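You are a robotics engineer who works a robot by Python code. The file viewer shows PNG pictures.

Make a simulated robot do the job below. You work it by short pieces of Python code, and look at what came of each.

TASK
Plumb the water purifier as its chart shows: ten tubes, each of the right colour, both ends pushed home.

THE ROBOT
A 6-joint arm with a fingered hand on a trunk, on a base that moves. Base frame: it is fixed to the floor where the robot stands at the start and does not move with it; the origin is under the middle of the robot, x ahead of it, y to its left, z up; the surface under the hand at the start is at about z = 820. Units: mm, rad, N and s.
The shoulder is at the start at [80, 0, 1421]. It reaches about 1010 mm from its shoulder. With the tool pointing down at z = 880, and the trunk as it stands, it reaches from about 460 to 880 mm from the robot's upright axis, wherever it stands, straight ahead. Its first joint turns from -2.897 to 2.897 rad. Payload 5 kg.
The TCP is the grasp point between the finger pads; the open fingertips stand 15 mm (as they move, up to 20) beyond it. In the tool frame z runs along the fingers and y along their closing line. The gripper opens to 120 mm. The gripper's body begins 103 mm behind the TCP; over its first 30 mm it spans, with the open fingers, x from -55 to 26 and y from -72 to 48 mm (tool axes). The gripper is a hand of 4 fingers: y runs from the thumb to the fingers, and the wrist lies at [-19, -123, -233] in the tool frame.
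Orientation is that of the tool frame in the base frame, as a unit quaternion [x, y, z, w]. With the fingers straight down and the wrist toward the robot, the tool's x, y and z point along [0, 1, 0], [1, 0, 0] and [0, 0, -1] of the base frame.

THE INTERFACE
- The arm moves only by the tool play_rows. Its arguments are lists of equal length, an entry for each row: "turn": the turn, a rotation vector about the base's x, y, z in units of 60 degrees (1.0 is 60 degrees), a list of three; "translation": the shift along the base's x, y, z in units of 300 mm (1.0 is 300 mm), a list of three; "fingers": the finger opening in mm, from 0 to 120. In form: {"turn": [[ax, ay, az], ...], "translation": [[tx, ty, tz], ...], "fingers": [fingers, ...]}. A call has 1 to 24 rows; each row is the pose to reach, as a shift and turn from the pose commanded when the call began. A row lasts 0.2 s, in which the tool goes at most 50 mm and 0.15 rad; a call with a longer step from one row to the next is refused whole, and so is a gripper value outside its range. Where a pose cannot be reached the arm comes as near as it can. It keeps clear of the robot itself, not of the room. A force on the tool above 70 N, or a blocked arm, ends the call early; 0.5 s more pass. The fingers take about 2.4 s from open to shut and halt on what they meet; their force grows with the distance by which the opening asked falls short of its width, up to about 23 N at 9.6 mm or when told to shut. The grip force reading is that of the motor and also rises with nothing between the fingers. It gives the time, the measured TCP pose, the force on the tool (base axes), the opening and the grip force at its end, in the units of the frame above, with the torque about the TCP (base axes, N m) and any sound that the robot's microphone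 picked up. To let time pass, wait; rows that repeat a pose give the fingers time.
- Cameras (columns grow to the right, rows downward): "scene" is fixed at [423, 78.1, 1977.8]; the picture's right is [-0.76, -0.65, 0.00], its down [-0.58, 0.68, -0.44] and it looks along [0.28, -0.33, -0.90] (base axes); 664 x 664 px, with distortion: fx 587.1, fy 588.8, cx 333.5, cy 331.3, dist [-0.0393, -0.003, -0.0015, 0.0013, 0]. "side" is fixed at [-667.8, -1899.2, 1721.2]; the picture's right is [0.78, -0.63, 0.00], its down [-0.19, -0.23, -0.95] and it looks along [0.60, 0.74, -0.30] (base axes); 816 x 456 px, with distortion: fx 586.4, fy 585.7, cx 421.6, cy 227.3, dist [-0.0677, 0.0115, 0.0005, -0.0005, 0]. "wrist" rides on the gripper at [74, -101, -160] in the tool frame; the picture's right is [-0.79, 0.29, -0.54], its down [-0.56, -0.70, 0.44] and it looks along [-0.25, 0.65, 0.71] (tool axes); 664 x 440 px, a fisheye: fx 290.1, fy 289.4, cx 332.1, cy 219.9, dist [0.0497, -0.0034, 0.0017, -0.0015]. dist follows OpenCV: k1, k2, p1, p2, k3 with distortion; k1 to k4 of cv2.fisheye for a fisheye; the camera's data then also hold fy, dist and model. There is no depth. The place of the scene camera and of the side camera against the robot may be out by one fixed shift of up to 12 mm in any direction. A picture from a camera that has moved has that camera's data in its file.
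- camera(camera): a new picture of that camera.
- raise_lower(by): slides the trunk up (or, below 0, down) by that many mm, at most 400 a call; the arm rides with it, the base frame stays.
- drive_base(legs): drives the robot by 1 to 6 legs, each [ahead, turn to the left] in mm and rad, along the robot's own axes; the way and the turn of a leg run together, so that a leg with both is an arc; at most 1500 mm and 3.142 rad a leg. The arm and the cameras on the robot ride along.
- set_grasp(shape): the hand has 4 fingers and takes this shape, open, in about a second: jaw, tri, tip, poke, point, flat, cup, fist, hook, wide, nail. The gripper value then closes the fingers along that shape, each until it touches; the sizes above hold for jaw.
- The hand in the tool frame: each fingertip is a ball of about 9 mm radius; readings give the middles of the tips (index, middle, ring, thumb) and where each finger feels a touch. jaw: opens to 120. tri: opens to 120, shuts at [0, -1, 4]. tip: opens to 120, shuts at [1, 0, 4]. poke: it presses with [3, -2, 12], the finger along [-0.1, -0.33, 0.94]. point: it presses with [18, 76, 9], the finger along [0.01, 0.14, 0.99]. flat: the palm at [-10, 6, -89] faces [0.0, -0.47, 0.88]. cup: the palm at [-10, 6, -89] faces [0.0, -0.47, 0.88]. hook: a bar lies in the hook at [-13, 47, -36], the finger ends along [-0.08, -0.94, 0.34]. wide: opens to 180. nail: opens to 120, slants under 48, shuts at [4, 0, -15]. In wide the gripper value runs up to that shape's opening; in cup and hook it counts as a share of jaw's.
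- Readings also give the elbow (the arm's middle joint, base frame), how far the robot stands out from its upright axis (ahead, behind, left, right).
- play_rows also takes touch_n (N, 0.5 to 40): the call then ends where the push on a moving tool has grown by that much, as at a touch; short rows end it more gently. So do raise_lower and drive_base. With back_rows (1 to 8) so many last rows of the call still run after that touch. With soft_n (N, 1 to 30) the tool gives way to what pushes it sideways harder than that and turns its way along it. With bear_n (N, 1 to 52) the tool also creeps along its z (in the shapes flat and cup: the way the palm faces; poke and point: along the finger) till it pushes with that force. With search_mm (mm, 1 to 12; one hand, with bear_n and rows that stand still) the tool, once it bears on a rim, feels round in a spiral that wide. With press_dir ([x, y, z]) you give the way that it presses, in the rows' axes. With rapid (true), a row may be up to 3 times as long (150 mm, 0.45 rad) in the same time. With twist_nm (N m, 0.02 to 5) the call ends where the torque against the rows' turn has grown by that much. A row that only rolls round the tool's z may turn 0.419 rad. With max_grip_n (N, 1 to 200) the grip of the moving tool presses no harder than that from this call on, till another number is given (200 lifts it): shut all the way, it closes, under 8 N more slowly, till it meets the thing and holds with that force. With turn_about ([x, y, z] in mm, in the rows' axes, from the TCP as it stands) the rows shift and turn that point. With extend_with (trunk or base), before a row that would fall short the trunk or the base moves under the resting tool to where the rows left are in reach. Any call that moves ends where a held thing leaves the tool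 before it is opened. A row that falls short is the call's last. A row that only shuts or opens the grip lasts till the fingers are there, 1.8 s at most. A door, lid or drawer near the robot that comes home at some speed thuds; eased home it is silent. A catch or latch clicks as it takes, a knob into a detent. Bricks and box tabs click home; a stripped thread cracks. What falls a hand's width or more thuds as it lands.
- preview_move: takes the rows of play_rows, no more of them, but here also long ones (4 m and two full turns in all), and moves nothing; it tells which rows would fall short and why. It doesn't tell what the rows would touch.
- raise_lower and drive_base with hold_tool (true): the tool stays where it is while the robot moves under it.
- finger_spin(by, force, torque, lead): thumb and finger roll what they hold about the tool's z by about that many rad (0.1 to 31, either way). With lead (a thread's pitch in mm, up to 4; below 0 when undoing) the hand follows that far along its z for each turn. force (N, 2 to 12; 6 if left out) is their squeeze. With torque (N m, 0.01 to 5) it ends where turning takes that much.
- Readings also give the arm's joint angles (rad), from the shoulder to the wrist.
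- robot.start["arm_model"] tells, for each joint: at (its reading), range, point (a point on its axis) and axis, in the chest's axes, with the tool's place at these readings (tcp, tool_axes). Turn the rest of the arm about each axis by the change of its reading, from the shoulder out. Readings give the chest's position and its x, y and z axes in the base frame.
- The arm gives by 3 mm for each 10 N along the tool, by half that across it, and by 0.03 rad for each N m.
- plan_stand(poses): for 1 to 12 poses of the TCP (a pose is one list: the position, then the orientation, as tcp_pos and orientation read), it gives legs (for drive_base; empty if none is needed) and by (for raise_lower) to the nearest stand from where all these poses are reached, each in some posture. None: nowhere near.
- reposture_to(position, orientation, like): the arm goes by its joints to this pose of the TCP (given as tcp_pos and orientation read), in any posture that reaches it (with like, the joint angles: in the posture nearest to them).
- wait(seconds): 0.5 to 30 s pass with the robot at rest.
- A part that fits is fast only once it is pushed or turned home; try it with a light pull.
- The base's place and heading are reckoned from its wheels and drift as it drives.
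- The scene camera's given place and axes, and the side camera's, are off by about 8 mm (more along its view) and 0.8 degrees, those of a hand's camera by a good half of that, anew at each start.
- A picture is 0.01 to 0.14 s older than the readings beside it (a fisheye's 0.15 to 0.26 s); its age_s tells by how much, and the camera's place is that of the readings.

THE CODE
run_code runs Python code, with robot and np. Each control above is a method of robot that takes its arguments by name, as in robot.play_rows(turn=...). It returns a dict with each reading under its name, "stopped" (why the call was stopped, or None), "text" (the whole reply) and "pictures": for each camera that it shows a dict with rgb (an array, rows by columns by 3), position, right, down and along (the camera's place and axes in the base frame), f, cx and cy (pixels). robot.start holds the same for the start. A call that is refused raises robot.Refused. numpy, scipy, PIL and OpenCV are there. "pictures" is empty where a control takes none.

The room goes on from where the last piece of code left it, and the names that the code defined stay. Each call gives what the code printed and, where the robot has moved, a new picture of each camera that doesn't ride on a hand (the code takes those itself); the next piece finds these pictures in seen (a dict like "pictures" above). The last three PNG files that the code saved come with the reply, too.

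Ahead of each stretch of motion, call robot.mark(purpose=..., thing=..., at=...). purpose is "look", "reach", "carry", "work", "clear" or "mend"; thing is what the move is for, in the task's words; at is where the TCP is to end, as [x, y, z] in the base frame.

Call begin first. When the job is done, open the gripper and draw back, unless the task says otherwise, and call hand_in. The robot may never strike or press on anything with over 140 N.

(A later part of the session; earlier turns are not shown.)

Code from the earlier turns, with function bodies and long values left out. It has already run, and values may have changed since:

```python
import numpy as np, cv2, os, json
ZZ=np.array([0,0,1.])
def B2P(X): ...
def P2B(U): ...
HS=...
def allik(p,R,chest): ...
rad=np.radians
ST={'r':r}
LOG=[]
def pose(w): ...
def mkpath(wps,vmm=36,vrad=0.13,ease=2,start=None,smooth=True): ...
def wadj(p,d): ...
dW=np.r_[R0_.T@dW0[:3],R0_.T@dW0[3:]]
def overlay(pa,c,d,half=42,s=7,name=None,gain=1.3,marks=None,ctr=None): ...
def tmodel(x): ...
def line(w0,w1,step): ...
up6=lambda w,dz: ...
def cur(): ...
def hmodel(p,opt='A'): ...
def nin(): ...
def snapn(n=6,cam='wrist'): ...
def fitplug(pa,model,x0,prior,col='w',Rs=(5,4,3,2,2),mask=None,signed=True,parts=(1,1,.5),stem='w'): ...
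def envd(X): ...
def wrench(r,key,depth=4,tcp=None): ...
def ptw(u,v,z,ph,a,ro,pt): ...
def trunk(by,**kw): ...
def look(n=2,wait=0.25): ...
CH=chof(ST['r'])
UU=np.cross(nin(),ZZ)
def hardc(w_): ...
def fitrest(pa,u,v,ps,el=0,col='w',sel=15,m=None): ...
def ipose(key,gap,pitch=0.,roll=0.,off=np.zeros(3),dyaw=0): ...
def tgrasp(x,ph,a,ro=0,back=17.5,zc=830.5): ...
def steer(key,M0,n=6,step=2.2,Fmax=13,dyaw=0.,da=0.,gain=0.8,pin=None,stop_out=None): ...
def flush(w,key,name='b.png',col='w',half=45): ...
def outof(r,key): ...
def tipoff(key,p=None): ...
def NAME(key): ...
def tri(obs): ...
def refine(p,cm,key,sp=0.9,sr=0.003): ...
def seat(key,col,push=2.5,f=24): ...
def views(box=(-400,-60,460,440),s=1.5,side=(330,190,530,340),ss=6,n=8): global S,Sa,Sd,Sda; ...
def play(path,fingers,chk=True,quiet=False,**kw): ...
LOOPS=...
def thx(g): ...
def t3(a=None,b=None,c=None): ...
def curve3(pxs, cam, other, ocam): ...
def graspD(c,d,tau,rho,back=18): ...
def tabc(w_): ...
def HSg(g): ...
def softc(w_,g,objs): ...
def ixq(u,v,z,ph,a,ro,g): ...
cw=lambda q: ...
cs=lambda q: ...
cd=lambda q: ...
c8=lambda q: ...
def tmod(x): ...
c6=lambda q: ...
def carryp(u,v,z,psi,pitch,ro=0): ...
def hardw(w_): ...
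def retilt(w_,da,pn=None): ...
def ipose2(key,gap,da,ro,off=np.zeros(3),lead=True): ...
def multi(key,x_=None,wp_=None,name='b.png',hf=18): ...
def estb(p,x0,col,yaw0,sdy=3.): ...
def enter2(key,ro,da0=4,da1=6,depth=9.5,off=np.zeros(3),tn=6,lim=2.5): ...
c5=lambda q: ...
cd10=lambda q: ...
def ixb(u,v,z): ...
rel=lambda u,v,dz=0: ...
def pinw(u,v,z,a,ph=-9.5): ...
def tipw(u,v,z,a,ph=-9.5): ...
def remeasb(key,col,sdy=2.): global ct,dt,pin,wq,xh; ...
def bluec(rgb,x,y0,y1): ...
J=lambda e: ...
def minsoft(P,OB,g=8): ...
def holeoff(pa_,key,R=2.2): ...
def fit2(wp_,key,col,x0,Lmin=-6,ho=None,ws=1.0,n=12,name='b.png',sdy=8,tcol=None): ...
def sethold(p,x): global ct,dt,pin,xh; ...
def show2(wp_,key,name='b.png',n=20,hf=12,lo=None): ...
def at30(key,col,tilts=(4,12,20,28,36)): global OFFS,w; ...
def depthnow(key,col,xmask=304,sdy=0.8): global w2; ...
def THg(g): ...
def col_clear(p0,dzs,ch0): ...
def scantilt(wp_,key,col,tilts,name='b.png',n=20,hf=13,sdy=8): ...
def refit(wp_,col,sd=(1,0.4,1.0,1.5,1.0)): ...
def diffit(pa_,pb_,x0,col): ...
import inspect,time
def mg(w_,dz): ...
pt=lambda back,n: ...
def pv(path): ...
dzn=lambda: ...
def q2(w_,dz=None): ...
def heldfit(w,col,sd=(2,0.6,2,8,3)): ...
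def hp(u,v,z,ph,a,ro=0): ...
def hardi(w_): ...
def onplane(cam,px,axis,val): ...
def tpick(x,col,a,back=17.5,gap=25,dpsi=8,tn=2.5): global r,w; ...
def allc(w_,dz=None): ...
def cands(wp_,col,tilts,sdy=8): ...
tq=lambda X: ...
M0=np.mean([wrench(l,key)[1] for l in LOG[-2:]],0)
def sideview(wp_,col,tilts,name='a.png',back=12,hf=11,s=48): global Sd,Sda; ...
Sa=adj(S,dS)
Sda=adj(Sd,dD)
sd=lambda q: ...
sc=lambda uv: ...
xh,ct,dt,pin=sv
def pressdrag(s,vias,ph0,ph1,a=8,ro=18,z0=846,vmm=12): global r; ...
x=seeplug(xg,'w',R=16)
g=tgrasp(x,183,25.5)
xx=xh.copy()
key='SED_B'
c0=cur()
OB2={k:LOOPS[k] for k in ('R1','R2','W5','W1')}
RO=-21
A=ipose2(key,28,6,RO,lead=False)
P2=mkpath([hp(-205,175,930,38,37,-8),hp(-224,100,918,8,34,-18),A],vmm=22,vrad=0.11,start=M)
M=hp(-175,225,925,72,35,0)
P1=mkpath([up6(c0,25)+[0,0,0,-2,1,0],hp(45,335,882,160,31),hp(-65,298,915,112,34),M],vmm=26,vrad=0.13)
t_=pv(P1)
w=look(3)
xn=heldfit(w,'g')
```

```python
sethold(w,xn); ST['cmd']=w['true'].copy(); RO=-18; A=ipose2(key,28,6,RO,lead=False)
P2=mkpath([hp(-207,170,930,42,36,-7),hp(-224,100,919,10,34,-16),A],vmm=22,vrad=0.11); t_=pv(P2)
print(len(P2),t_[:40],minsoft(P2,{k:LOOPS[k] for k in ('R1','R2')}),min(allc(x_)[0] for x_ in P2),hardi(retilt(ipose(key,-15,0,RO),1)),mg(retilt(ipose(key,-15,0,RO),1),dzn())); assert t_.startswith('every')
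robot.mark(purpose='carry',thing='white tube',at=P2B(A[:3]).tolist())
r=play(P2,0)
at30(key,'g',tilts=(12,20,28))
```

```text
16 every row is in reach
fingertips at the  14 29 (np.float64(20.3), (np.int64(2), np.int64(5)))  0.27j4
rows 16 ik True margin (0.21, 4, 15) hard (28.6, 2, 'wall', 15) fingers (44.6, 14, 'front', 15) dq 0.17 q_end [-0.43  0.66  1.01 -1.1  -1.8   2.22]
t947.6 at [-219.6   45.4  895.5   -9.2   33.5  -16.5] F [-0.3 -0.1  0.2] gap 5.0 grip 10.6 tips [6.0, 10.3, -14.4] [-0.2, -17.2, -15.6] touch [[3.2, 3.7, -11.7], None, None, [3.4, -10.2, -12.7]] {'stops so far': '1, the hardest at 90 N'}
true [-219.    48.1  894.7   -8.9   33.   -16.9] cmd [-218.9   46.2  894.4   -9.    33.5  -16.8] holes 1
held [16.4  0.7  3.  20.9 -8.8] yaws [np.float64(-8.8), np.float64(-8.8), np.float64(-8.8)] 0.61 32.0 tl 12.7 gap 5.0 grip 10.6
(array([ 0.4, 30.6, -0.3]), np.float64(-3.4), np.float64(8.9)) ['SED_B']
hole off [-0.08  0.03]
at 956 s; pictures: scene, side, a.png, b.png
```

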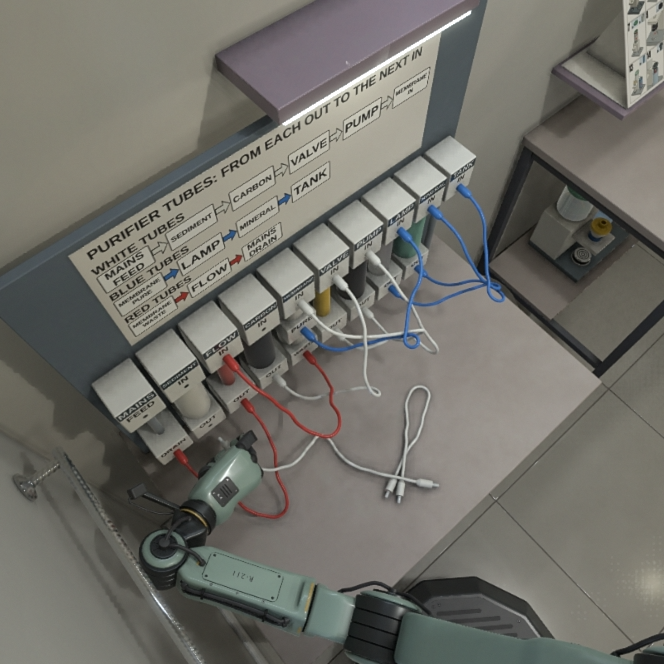

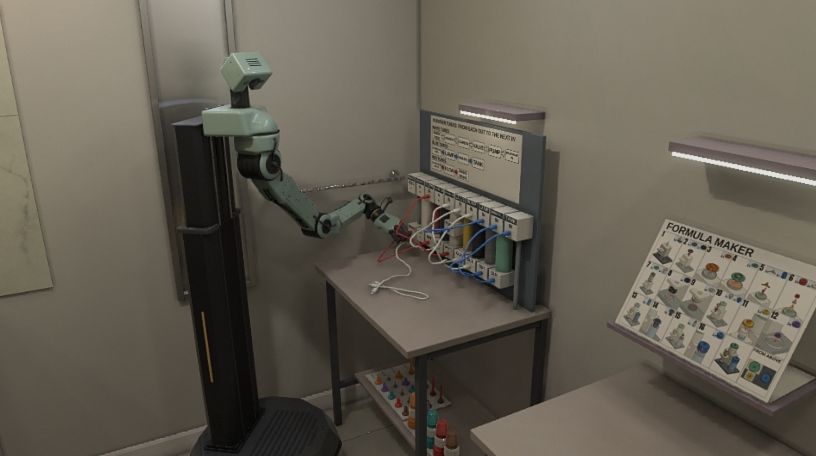

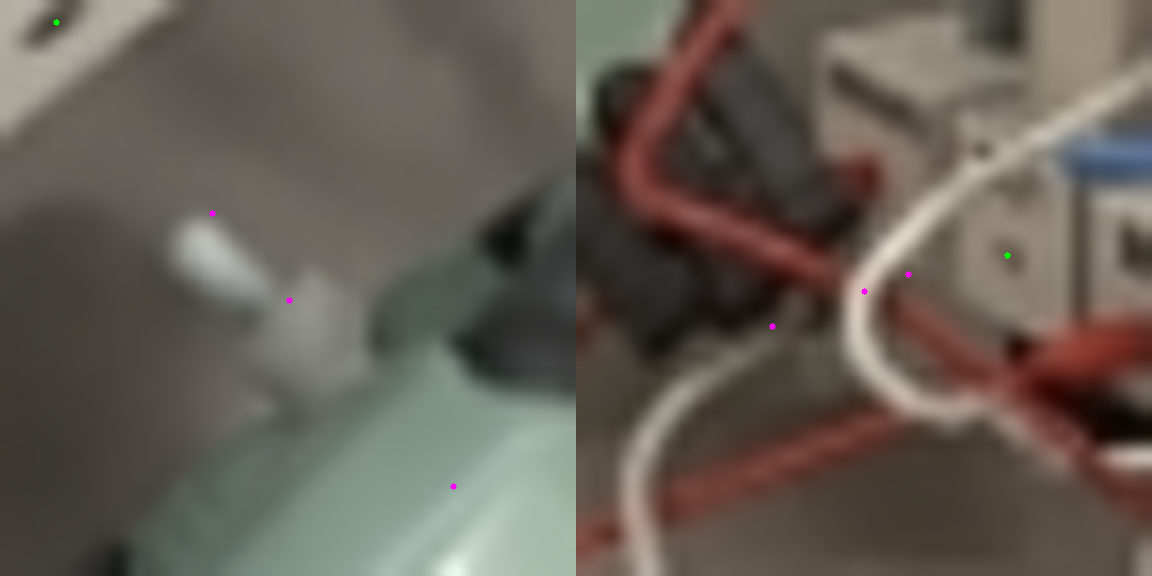

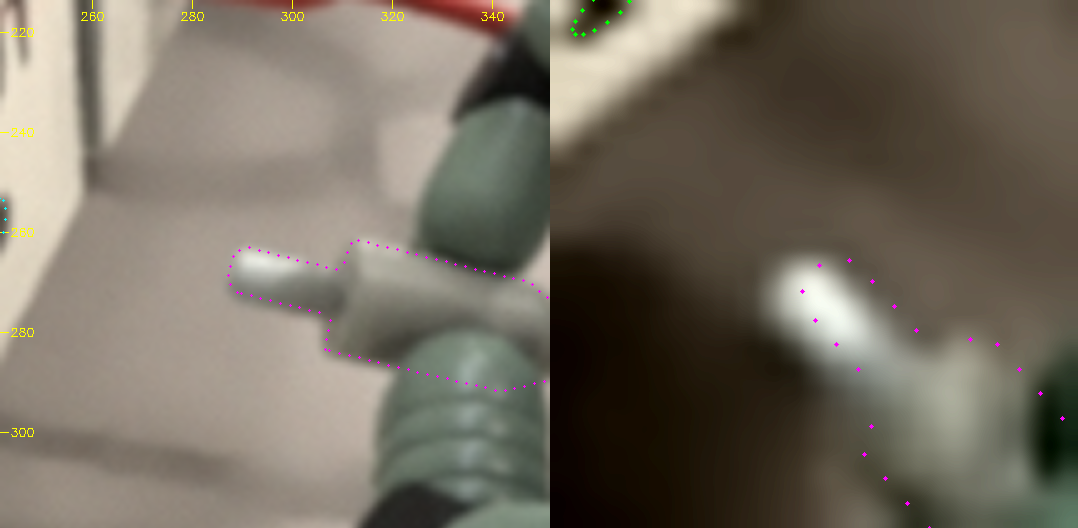

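```python
out=scantilt(w,key,'g',tilts=(10,13,16,19,22),name='a.png')
x=fit2(w,key,'g',np.array([16,0.6,3.2,15,-12.]),Lmin=-5,tcol='w',n=20)
```

```text
[ 15.9   0.7   2.9  10.  -14.8] 0.54 34.0 [-4.3 32.1  3.8]
[ 15.9   0.7   2.9  13.  -13.2] 0.55 34.0 [-3.  31.7  2.6]
[ 16.    0.7   3.   16.  -11.6] 0.55 34.0 [-1.7 31.3  1.5]
[16.2  0.7  3.  19.  -9.9] 0.58 34.0 [-0.4 30.9  0.4]
[16.4  0.7  3.  22.  -8.2] 0.62 34.0 [ 0.9 30.6 -0.8]
joint [ 16.    0.4   2.6  16.5 -11.1] hole off [-0.08  0.04] [(0.57, 34), (0.49, 12)]
at 959 s; pictures: a.png, b.png
```

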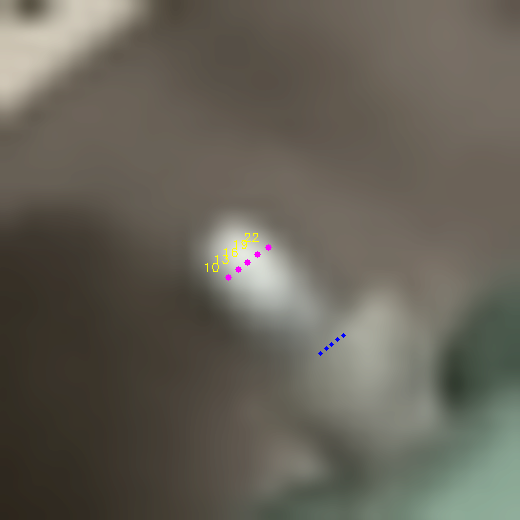

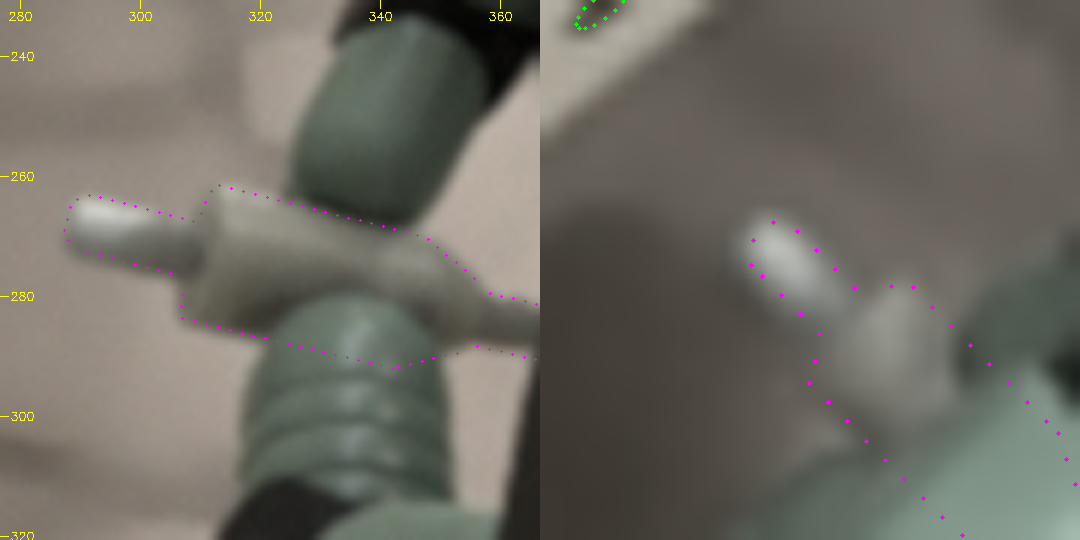

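```python
x=np.array([16,0.6,2.9,16,-11.5]); sethold(w,x); print(tipoff(key))
def hard3(w_):
    p,R=pose(w_); X=p+HS[:12,:3]@R.T; D=envd(X)-HS[:12,3:]; return f'front {D[:,1].min():.0f}({D[:,1].argmin()}) wall {D[:,4].min():.0f} bar {D[:,5].min():.0f} other {np.delete(D,[0,1,4,5],1).min():.0f}'
for ro in (-18,-21,-24):
    for da,dy in ((3,0),(6,0),(4,4),(6,4)):
        w_=retilt(ipose(key,-16,0,ro),da); t_,R_=pose(w_); w_=ptw(*B2P(t_+R_@pin),w_[3]+dy,w_[4],w_[5],pin)
        print(ro,da,dy,w_.round(0),hard3(w_),mg(w_,dzn()),allc(w_) if mg(w_,dzn())!='  --  ' else '')
```

```text
(array([-1.8, 31.3,  1.5]), np.float64(-7.4), np.float64(12.4))
-18 3 0 [-221.    4.  899.  -12.   23.  -18.] front 25(9) wall 19 bar 6 other 24   --   
-18 6 0 [-221.    4.  899.  -12.   26.  -18.] front 28(9) wall 19 bar 11 other 33   --   
-18 4 4 [-221.    4.  899.   -8.   24.  -18.] front 26(9) wall 24 bar 8 other 37  0.26j4 (0, 24, 1)
-18 6 4 [-221.    3.  899.   -8.   26.  -18.] front 28(9) wall 25 bar 12 other 43  0.26j4 (0, 24, 1)
-21 3 0 [-220.    4.  899.  -12.   23.  -21.] front 25(9) wall 12 bar 16 other 24   --   
-21 6 0 [-220.    4.  900.  -12.   26.  -21.] front 29(9) wall 12 bar 21 other 33   --   
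-21 4 4 [-220.    4.  899.   -8.   24.  -21.] front 26(9) wall 17 bar 18 other 38  0.29j4 (0, 24, 1)
-21 6 4 [-220.    3.  900.   -8.   26.  -21.] front 29(9) wall 17 bar 21 other 44  0.28j4 (0, 24, 1)
-24 3 0 [-220.    4.  900.  -13.   24.  -23.] front 25(9) wall 5 bar 26 other 25   --   
-24 6 0 [-220.    4.  900.  -13.   27.  -23.] front 29(9) wall 5 bar 32 other 34   --   
-24 4 4 [-220.    4.  900.   -9.   25.  -23.] front 27(9) wall 10 bar 28 other 39   --   
-24 6 4 [-220.    3.  900.   -9.   27.  -23.] front 29(9) wall 11 bar 32 other 45   --
at 959 s; pictures: none, as the robot has not moved
```

```python
def yawp(w_,dy): 
    t_,R_=pose(w_); return ptw(*B2P(t_+R_@pin),w_[3]+dy,w_[4],w_[5],pin)
for ro in (-19,-20.5):
  for gp,dy in ((-3,0),(-3,2),(-9.5,2),(-9.5,4),(-22,2),(-22,4),(-22,6)):
    w_=yawp(retilt(ipose(key,gp,0,ro),5),dy); q=allik(*pose(w_),CH+[0,0,dzn()])
    print(ro,gp,dy,hard3(w_),None if q is None else q[2].round(2),pv([w_])[:75].replace('\n',' '),mg(w_,-115))
```

```text
-19 -3 0 front 40(9) wall 16 bar 12 other 43 0.44 every row is in reach fingertips at the last pose, as now bent (base frame)  0.14j4
-19 -3 2 front 40(9) wall 19 bar 13 other 48 0.56 every row is in reach fingertips at the last pose, as now bent (base frame)  0.15j4
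-19 -9.5 2 front 34(9) wall 19 bar 13 other 42 0.47 every row is in reach fingertips at the last pose, as now bent (base frame)  0.17j4
-19 -9.5 4 front 34(9) wall 22 bar 13 other 47 0.59 every row is in reach fingertips at the last pose, as now bent (base frame)  0.18j4
-19 -22 2 front 21(9) wall 19 bar 13 other 29 None would fall short: row 1 (row 1: the arm is stretched; short by 3.0 mm and 0  0.22j4
-19 -22 4 front 21(9) wall 22 bar 13 other 35 0.39 every row is in reach fingertips at the last pose, as now bent (base frame)  0.22j4
-19 -22 6 front 21(9) wall 25 bar 13 other 40 0.53 every row is in reach fingertips at the last pose, as now bent (base frame)  0.23j4
-20.5 -3 0 front 40(9) wall 13 bar 17 other 43 0.33 every row is in reach fingertips at the last pose, as now bent (base frame)  0.15j4
-20.5 -3 2 front 40(9) wall 15 bar 18 other 48 0.5 every row is in reach fingertips at the last pose, as now bent (base frame)  0.16j4
-20.5 -9.5 2 front 34(9) wall 15 bar 18 other 42 0.39 every row is in reach fingertips at the last pose, as now bent (base frame)  0.18j4
-20.5 -9.5 4 front 34(9) wall 18 bar 18 other 47 0.53 every row is in reach fingertips at the last pose, as now bent (base frame)  0.18j4
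-20.5 -22 2 front 21(9) wall 15 bar 18 other 29 None would fall short: row 1 (row 1: the arm is stretched; short by 6.0 mm and 0  0.23j4
-20.5 -22 4 front 22(9) wall 18 bar 18 other 35 None every row is in reach fingertips at the last pose, as now bent (base frame)  0.23j4
-20.5 -22 6 front 22(9) wall 21 bar 18 other 40 0.47 every row is in reach fingertips at the last pose, as now bent (base frame)  0.23j4
at 959 s; pictures: scene, side
```

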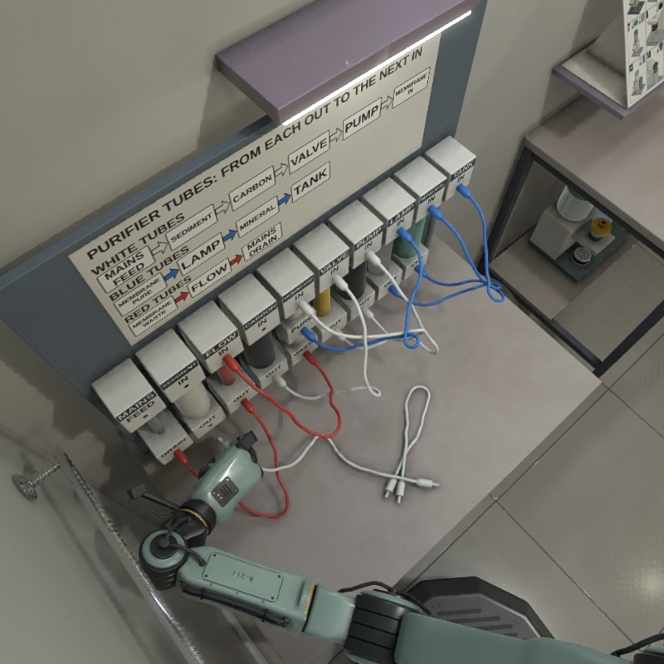

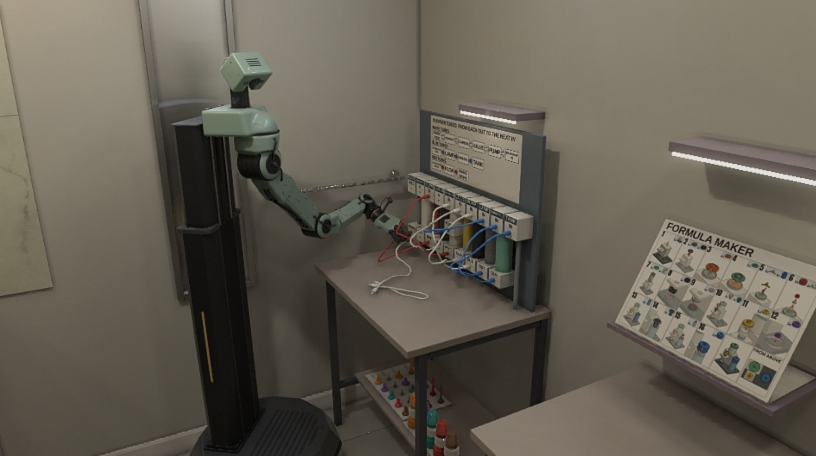

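```python
def ipose3(key,gap,da,dy,ro,off=np.zeros(3)):
    p=da*np.cos(rad(ro)); d_=-da*np.sin(rad(ro))+dy; o=np.array(off,float)-(gap+0.5)*np.tan(rad(p))*ZZ+(gap+0.5)*np.tan(rad(d_))*UU
    return ipose(key,gap,p,ro,off=o,dyaw=d_)
def enter3(key,ro,da0,da1,dy0,dy1,depth=9.5,off=np.zeros(3),tn=4,lim=2.5):
    a1=ipose3(key,2.5,da0,dy0,ro,off); a2=ipose3(key,-2.5,da0,dy0,ro,off); a3=yawp(retilt(ipose(key,-depth,0,ro,off=off),da1),dy1)
    mid=ptw(*B2P((pose(a2)[0]+pose(a2)[1]@pin)*0.3+(pose(a3)[0]+pose(a3)[1]@pin)*0.7-0.2*(depth-2.5)*nin()),*(0.25*a2[3:]+0.75*a3[3:]),pin)
    pth=np.r_[line(cur(),a1,3),line(a1,a2,1.25),line(a2,mid,1.3),line(mid,a3,1.3)]
    hc=[round(float(hardc(x)),1) for x in pth]
    if min(hc)<lim: print(hc); raise RuntimeError('clearance')
    robot.mark(purpose='work',thing=NAME(key),at=P2B(pth[-1][:3]).tolist())
    r=play(pth,0,touch_n=tn,chk=False); F,M=wrench(r,key); o=outof(r,key); print('F',F,'M',M-M0,'out',o,'depth',round(xh[0]+13.8-o,1),'minclear',min(hc)); return xh[0]+13.8-o
RO=-20; cm=cur(); A=ipose3(key,9,4.5,2,RO)
robot.mark(purpose='carry',thing='white tube',at=P2B(A[:3]).tolist())
r=trunk(-25,hold_tool=True); print(dzn()); ST['cmd']=cm
P=mkpath([A],vmm=8,vrad=0.06,ease=1); t_=pv(P); print(len(P),t_[:30],[hard3(x_) for x_ in P[::2]]); assert t_.startswith('every')
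r=play(P,0,chk=False); M0=np.mean([wrench(l,key)[1] for l in LOG[-2:]],0)
time.sleep(0.25); wq=snapn(3); ST['cmd']=refine(wq,cur(),key)
refit(wq,'g',sd=(0.7,0.3,0.7,0.8,1.5)); show2(wq,key)
```

```text
t959.9 at [-220.1   45.4  895.9   -8.9   33.3  -16.3] F [0.4 0.6 0.3] gap 5.4 grip 10.6 tips [5.7, 9.7, -14.6] [0.9, -17.5, -16.6] touch [[2.4, 4.0, -9.0], None, None, [1.8, -9.9, -12.8]] {'stops so far': '1, the hardest at 90 N'}
-110.40000000000005
4 every row is in reach
fingerti ['front 67(0) wall 27 bar 28 other 102', 'front 52(0) wall 22 bar 17 other 68']
t961.3 at [-220.2   28.   897.3  -10.9   25.1  -18.3] F [-0.2  0.  -0.7] gap 5.5 grip 10.4 tips [7.1, 10.6, -14.4] [0.4, -15.9, -16.8] touch [[2.5, 3.4, -9.3], None, None, [1.3, -9.6, -13.5]] {'stops so far': '1, the hardest at 90 N'}
refined [-219.5   29.8  896.4  -10.5   24.6  -18.5] chain [-218.4   28.6  896.4  -10.3   24.5  -18.6] holes []
held [ 16.    0.5   3.4  16.1 -12.3] 0.84 28.0 gap 5.5 grip 10.4
(array([-0.2,  9.7, -0.2]), np.float64(-4.0), np.float64(3.9))
hole off [-0.17  0.15]
at 963 s; pictures: scene, side, b.png
```

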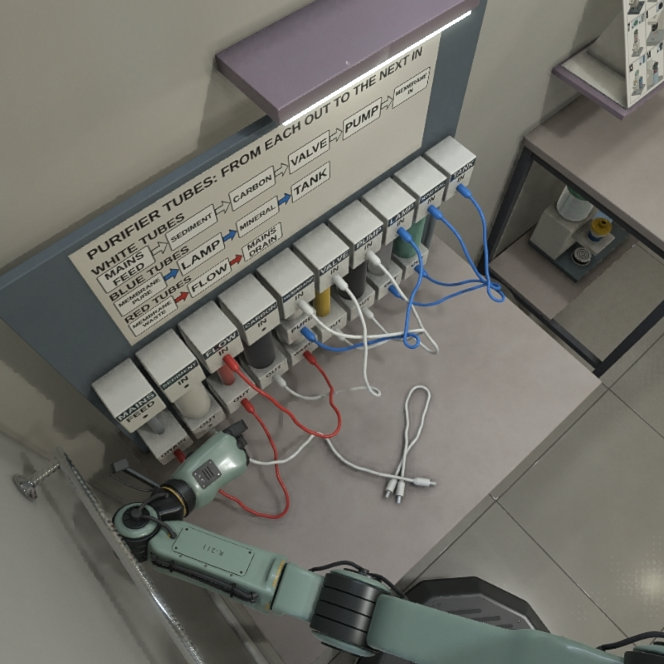

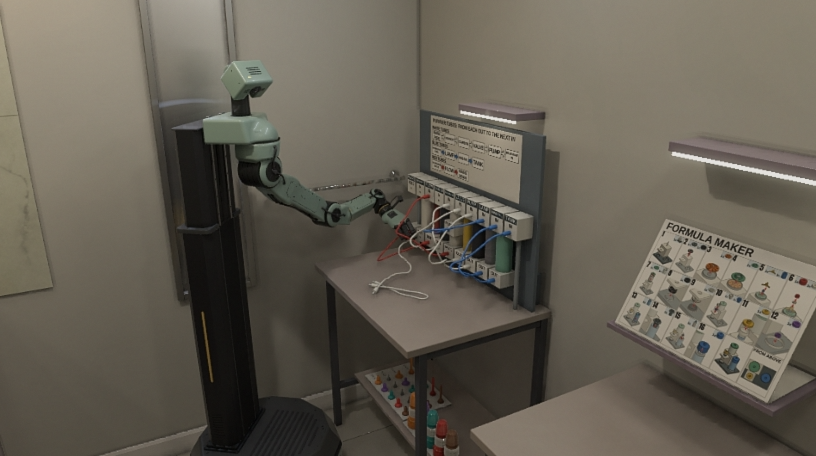

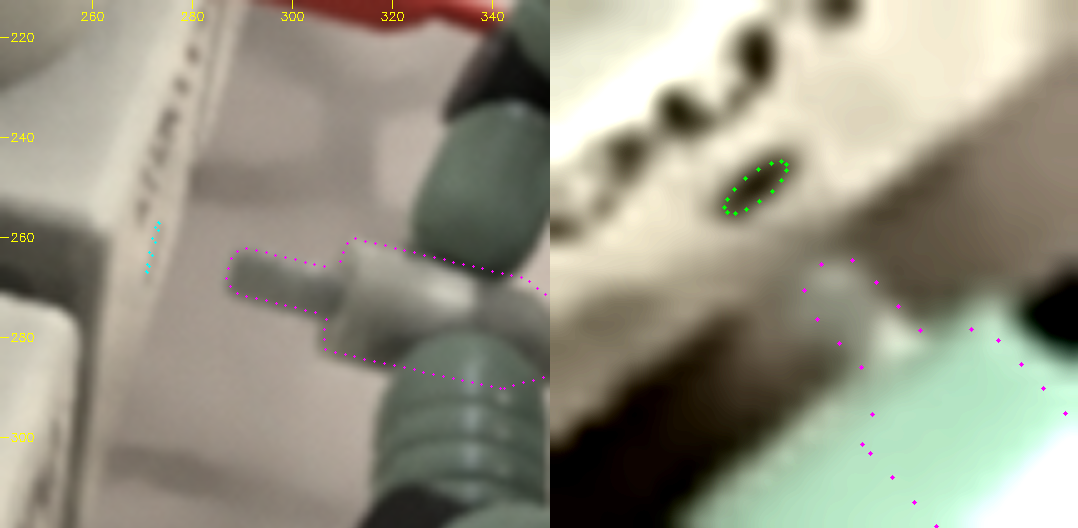

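```python
out=scantilt(wq,key,'g',tilts=(10,13,16,19),name='a.png',n=40,hf=9)
```

```text
[ 16.    0.3   3.9  10.  -15.6] 0.7 29.0 [-2.7  9.7  1.6]
[ 16.    0.3   4.   13.  -13.8] 0.69 30.0 [-1.3  9.6  0.4]
[ 16.1   0.3   4.   16.  -12.1] 0.69 31.0 [-0.   9.5 -0.7]
[ 16.4   0.3   3.9  19.  -10.5] 0.68 30.0 [ 1.3  9.3 -1.8]
at 963 s; pictures: a.png
```

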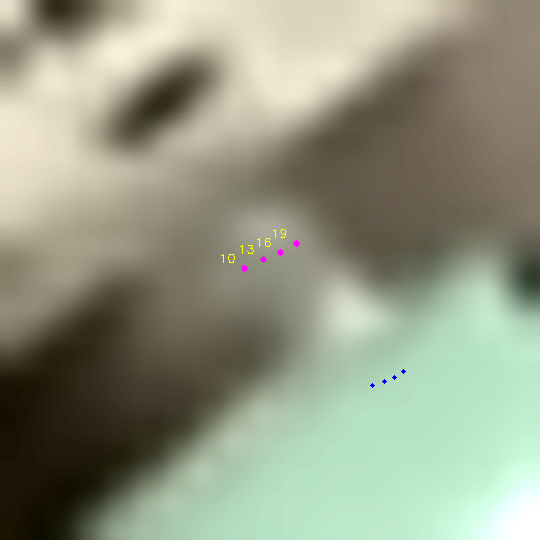

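```python
sethold(wq,np.array([16.1,0.3,4.0,15.2,-12.6])); print(tipoff(key))
dep=enter3(key,RO,5,6,2.5,4.5,tn=3.5)
x=depthnow(key,'g',303)
```

```text
(array([-0.4,  9.5, -0.4]), np.float64(-4.6), np.float64(4.7))
t965.5 at [-220.4   14.   898.1  -10.    25.4  -18.7] F [-1.6  0.  -1.7] gap 5.4 grip 23.1 tips [5.7, 9.7, -13.9] [1.4, -17.1, -16.2] touch [[1.8, 3.0, -9.3], None, None, [3.5, -9.6, -11.5]] STOP stopped in row 12: the force on the tool changed by as much as was asked; the commanded pose now lies on the r {'stops so far': '1, the hardest at 90 N'}
F [-0.   1.6 -1.7] M [ 45.   12.5 -14.5] out 23.9 depth 6.0 minclear 13.6
true [-220.8   14.1  897.3   -9.9   25.6  -18.8] cmd [-220.4   14.   898.1  -10.    25.4  -18.7] holes 0
held [ 15.7   0.4   2.8  13.2 -12.6] 0.59 16.0 tip [-3.7 -5.4  2. ] -6.2 7.3
at 966 s; pictures: scene, side, b.png
```

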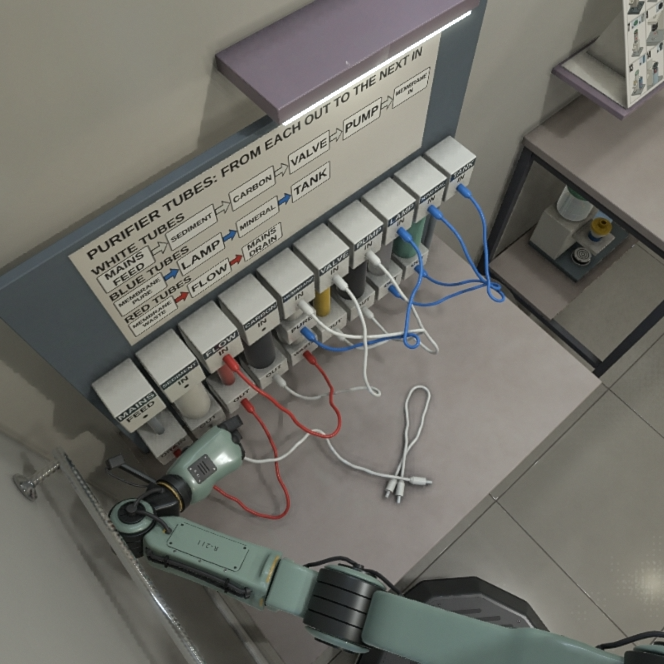

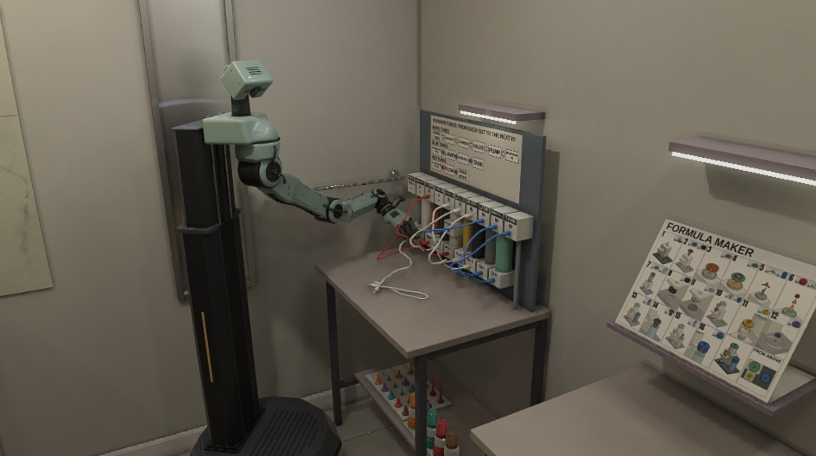

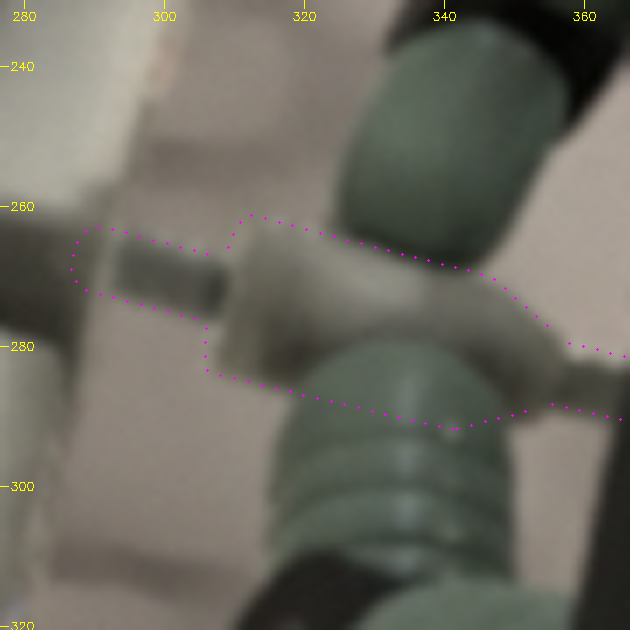

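```python
r=steer(key,M0,n=9,step=2.3,Fmax=16,pin=pin,dyaw=1.5,stop_out=11.5)
```

```text
t966.0 du -0.2 dz 0.2 s 2.3 -> F [-3.9  1.  -1.2] M [ 9.  26.5  3.5] out 23.8 gap 5.3 grip 23.4 tl 9 
t966.6 du 0.0 dz 0.4 s 2.3 -> F [-3.1 -1.9 -2.7] M [ 15.  -38.5  43.5] out 19.7 gap 5.3 grip 23.2 tl 11 
t967.2 du 0.5 dz -0.5 s 2.3 -> F [-7.2  0.2  0.4] M [ 35.   59.5 -18.5] out 19.6 gap 5.4 grip 23.0 tl 11 
t967.8 du -0.2 dz 0.8 s 2.3 -> F [-10.5   0.2  -0.2] M [-4.  29.5 -3.5] out 17.9 gap 5.4 grip 23.2 tl 14 
t968.3 du -0.0 dz 0.4 s 2.3 -> F [-10.3  -0.   -0.9] M [  4.   32.5 -31.5] out 18.2 gap 5.4 grip 22.6 tl 17 
t969.0 du -0.4 dz 0.4 s 2.3 -> F [-11.5   0.5  -2.1] M [ 12.   53.5 -69.5] out 16.6 gap 5.3 grip 22.7 tl 17 
t969.5 du -0.9 dz 0.7 s 2.2 -> F [-9.2 -0.7 -2.5] M [ 43.  -25.5 -19.5] out 11.9 gap 5.4 grip 22.8 tl 17 snap
at 970 s; pictures: scene, side
```

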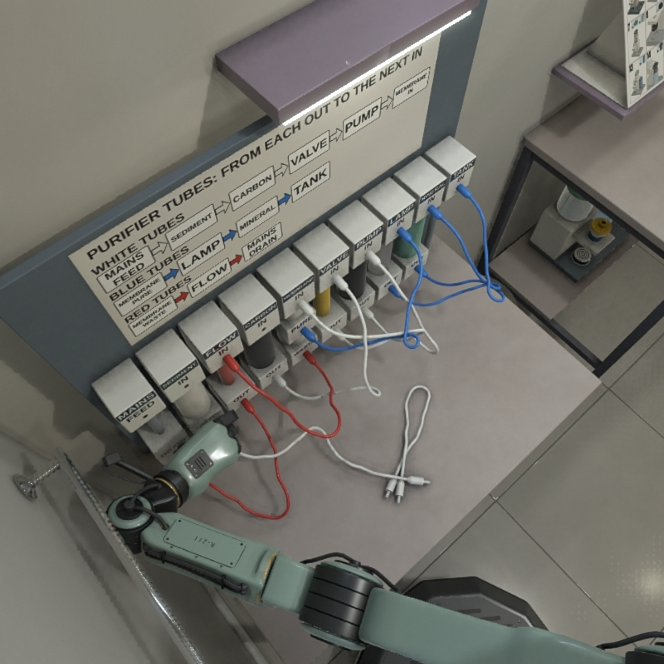

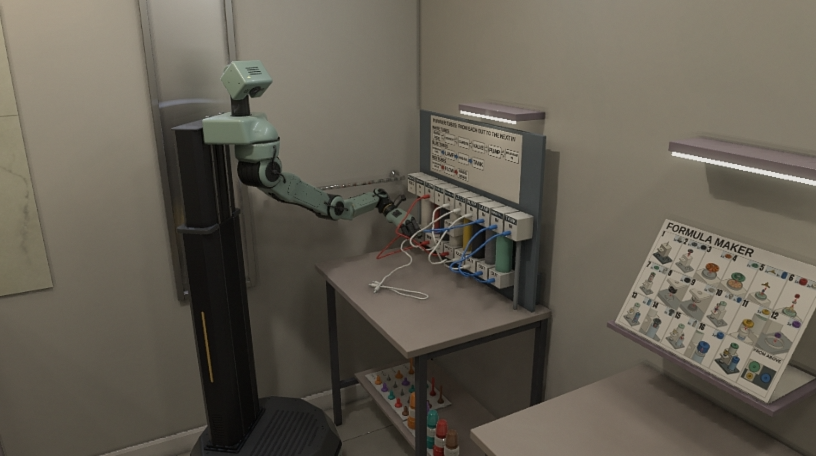

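```python
r=seat(key,'w',push=1.6,f=22); w=look(); flush(w,key,'a.png',col='g')
views((-400,-60,260,440),s=2,side=(330,225,460,315),ss=9,n=16)
```

```text
t970.1 at [-220.6    1.1  900.8   -8.6   25.9  -18.9] F [-0.2 10.6 -1.4] gap 5.5 grip 22.5 tips [6.5, 9.5, -15.0] [-1.6, -16.4, -16.7] touch [[3.3, 3.7, -9.5], None, None, [2.2, -9.7, -12.0]] {'stops so far': '1, the hardest at 90 N'}
t971.0 at [-219.3    5.5  899.3   -8.4   25.6  -18.7] F [-1.6 -7.4 -2.1] gap 5.2 grip 22.8 tips [5.6, 9.6, -14.7] [2.0, -17.3, -16.4] touch [[3.7, 3.6, -10.5], None, None, [5.1, -9.4, -11.6]] {'stops so far': '1, the hardest at 90 N'}
t971.6 at [-220.1    4.2  901.7   -8.6   25.8  -18.8] F [0.5 0.4 0.2] gap 6.7 grip 0.0 tips [6.2, 11.1, -13.7] [1.7, -18.0, -15.7] touch [[5.3, 3.5, -11.9], None, None, [1.8, -8.7, -13.0]] {'stops so far': '1, the hardest at 90 N'}
t972.3 at [-221.4    3.4  900.4   -8.6   25.8  -18.8] F [ 0.1 -0.   0.5] mean [0.3 0.3 0. ] gap 23.2 grip 0.0 tips [4.0, 19.9, -14.4] [3.0, -21.6, -16.2] {'stops so far': '1, the hardest at 90 N'}
SED_B pushed -10.6 pulled 7.4 out at pull 15.6
true [-219.3    4.1  896.9   -8.6   26.   -18.8] cmd [-221.3    3.1  899.8   -8.5   25.4  -18.7] holes 0
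SED_B shoulder stands out by -2.3 [-0.3 -2.3 -0.3 -0.1  0.2] 0.62 28.0
at 972 s; pictures: scene, side, a.png, b.png, c.png
```

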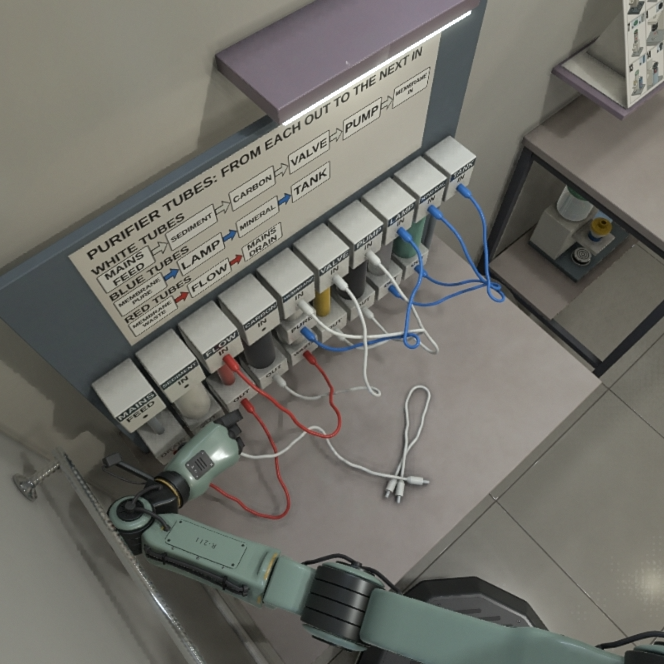

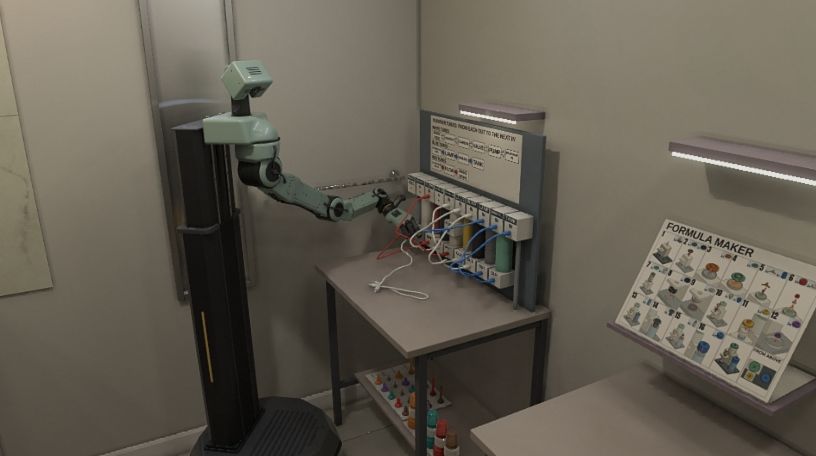

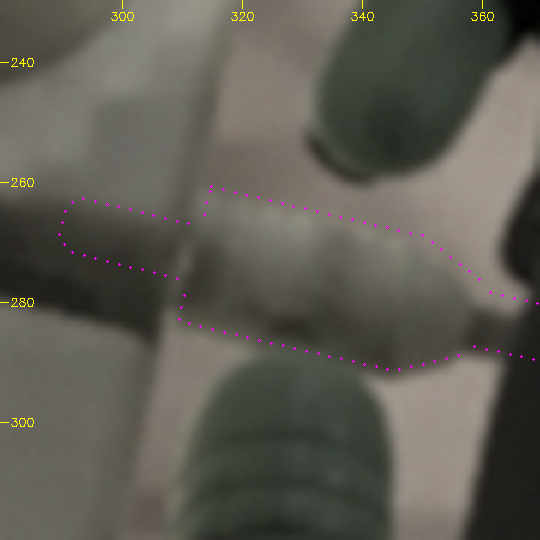

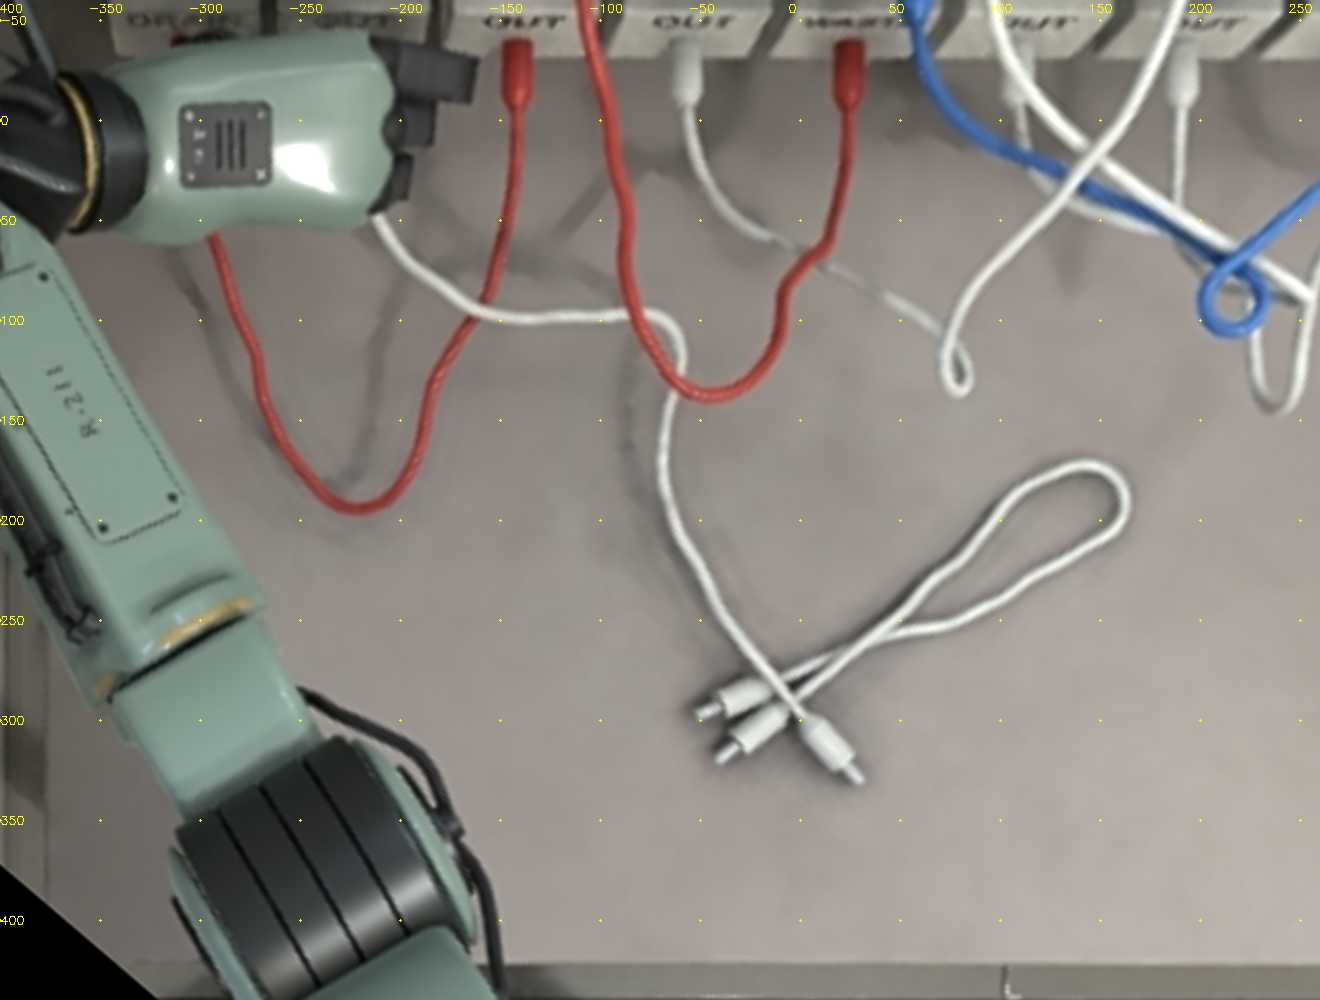

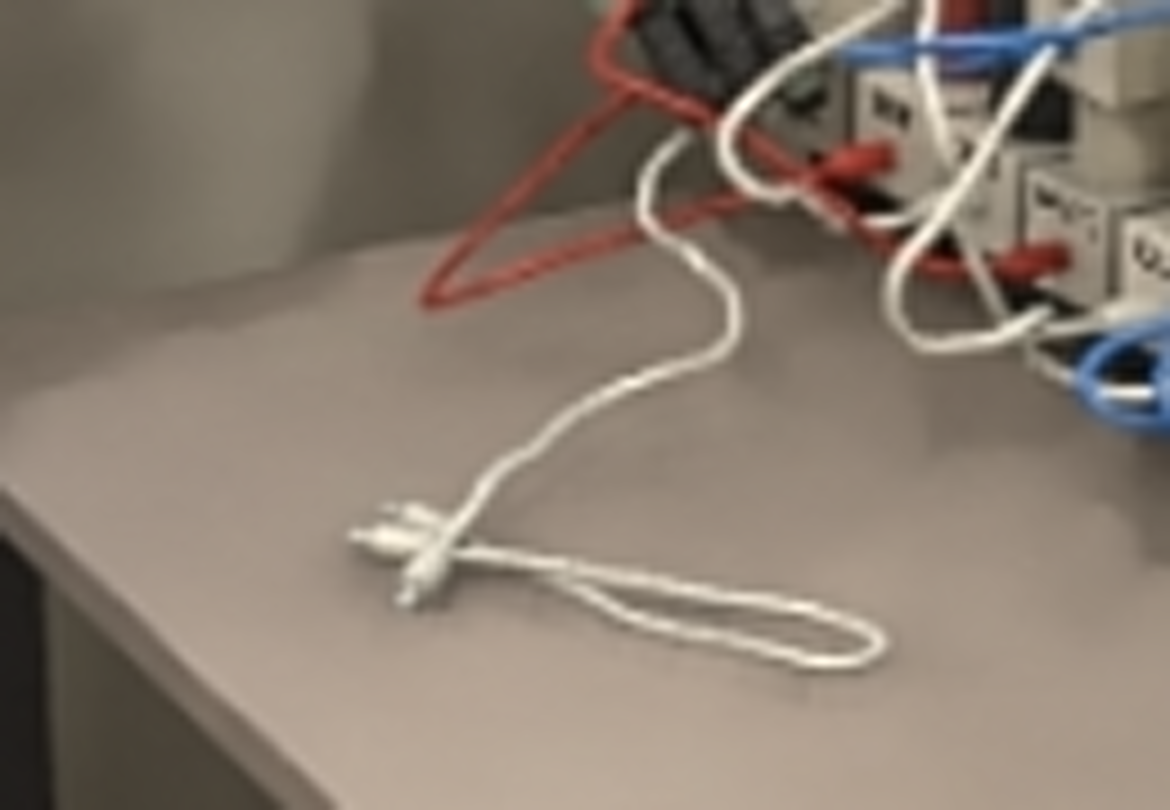

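```python
sd=lambda q:np.array(q,float)/9+[330,225]-0.44
for nm,uv,q in (('C tip',(29,329),(405,602)),('C cone',(3,299),(440,552)),('cord',(-35,250),(495,475)),('cord',(-68,180),(600,400)),('bend',(-62,110),(735,330)),('x',(-160,95),(650,220))):
    print(nm,tri([(Sa,sc(uv)),(Sda,sd(q))]).round(1))
f=lambda x:tmodel(x); x0=np.array([22,321,830,220,-5.])
xC,inf=fitplug(Sa,tmodel,x0,lambda x:1.5*(x-x0)/np.array([5,5,2,10,5]),col='w',stem='g',Rs=(4,3,2,2)); print(xC.round(1),inf['rms'],inf['W'])
xB,inf=fitrest(Sa,-31,313,130,0,'w',sel=3); print(xB.round(1),inf['rms']); xA,inf=fitrest(Sa,-39,292,112,0,'w',sel=3); print(xA.round(1),inf['rms'])
OB3={k:LOOPS[k] for k in ('W1','W2','B3','W5','R1')}
for ph in (200,212):
  for a,ro in ((-5,0),(5,0),(12,0),(12,8)):
    w_=hp(11,308,834,ph,a,ro); print(ph,a,ro,softc(w_,25,OB3),[mg(w_,dz) for dz in (0,50,90,130)])
```

```text
C tip [ 29.6 328.3 826.5]
C cone [  2.2 298.9 832.1]
cord [-38.2 252.3 842.8]
cord [-72.2 184.5 852. ]
bend [-69.6 119.9 873.1]
x [-166.   111.2  892.9]
[ 21.4 321.  829.9 222.5  -4.9] 0.48 35.0
[-31.4 311.8 827.3 125.7  -0. ] 0.69
[-37.8 291.7 827.3 114.7  -0.1] 0.8
200 -5 0 W1:56(2) W2:56(2) B3:36(2) W5:66(4) R1:115(8) tab 3 hard 68 ['-0.10j4', ' 0.03j4', ' 0.14j4', ' 0.26j4']
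200 5 0 W1:36(2) W2:26(2) B3:2(2) W5:38(3) R1:102(8) tab 3 hard 65 ['-0.15j4', '-0.02j4', ' 0.10j4', ' 0.23j4']
200 12 0 W1:26(2) W2:9(2) B3:-17(2) W5:17(2) R1:93(6) tab 3 hard 58 ['-0.18j4', '-0.04j4', ' 0.09j4', ' 0.24j4']
200 12 8 W1:59(2) W2:27(2) B3:-0(2) W5:12(2) R1:85(4) tab -2 hard 54 ['-0.15j4', '-0.01j4', ' 0.11j4', ' 0.25j4']
212 -5 0 W1:46(2) W2:38(2) B3:14(2) W5:49(3) R1:109(6) tab 3 hard 68 ['-0.17j4', '-0.04j4', ' 0.08j4', ' 0.20j4']
212 5 0 W1:39(2) W2:17(2) B3:-12(2) W5:15(2) R1:92(6) tab 3 hard 65 ['-0.21j4', '-0.07j4', ' 0.05j4', ' 0.20j4']
212 12 0 W1:39(2) W2:6(2) B3:-18(2) W5:-11(2) R1:78(4) tab 3 hard 58 ['-0.23j4', '-0.08j4', ' 0.05j4', ' 0.22j4']
212 12 8 W1:71(2) W2:27(2) B3:7(2) W5:-3(2) R1:72(4) tab -2 hard 54 ['-0.20j4', '-0.05j4', ' 0.07j4', ' 0.22j4']
at 972 s; pictures: none, as the robot has not moved
```

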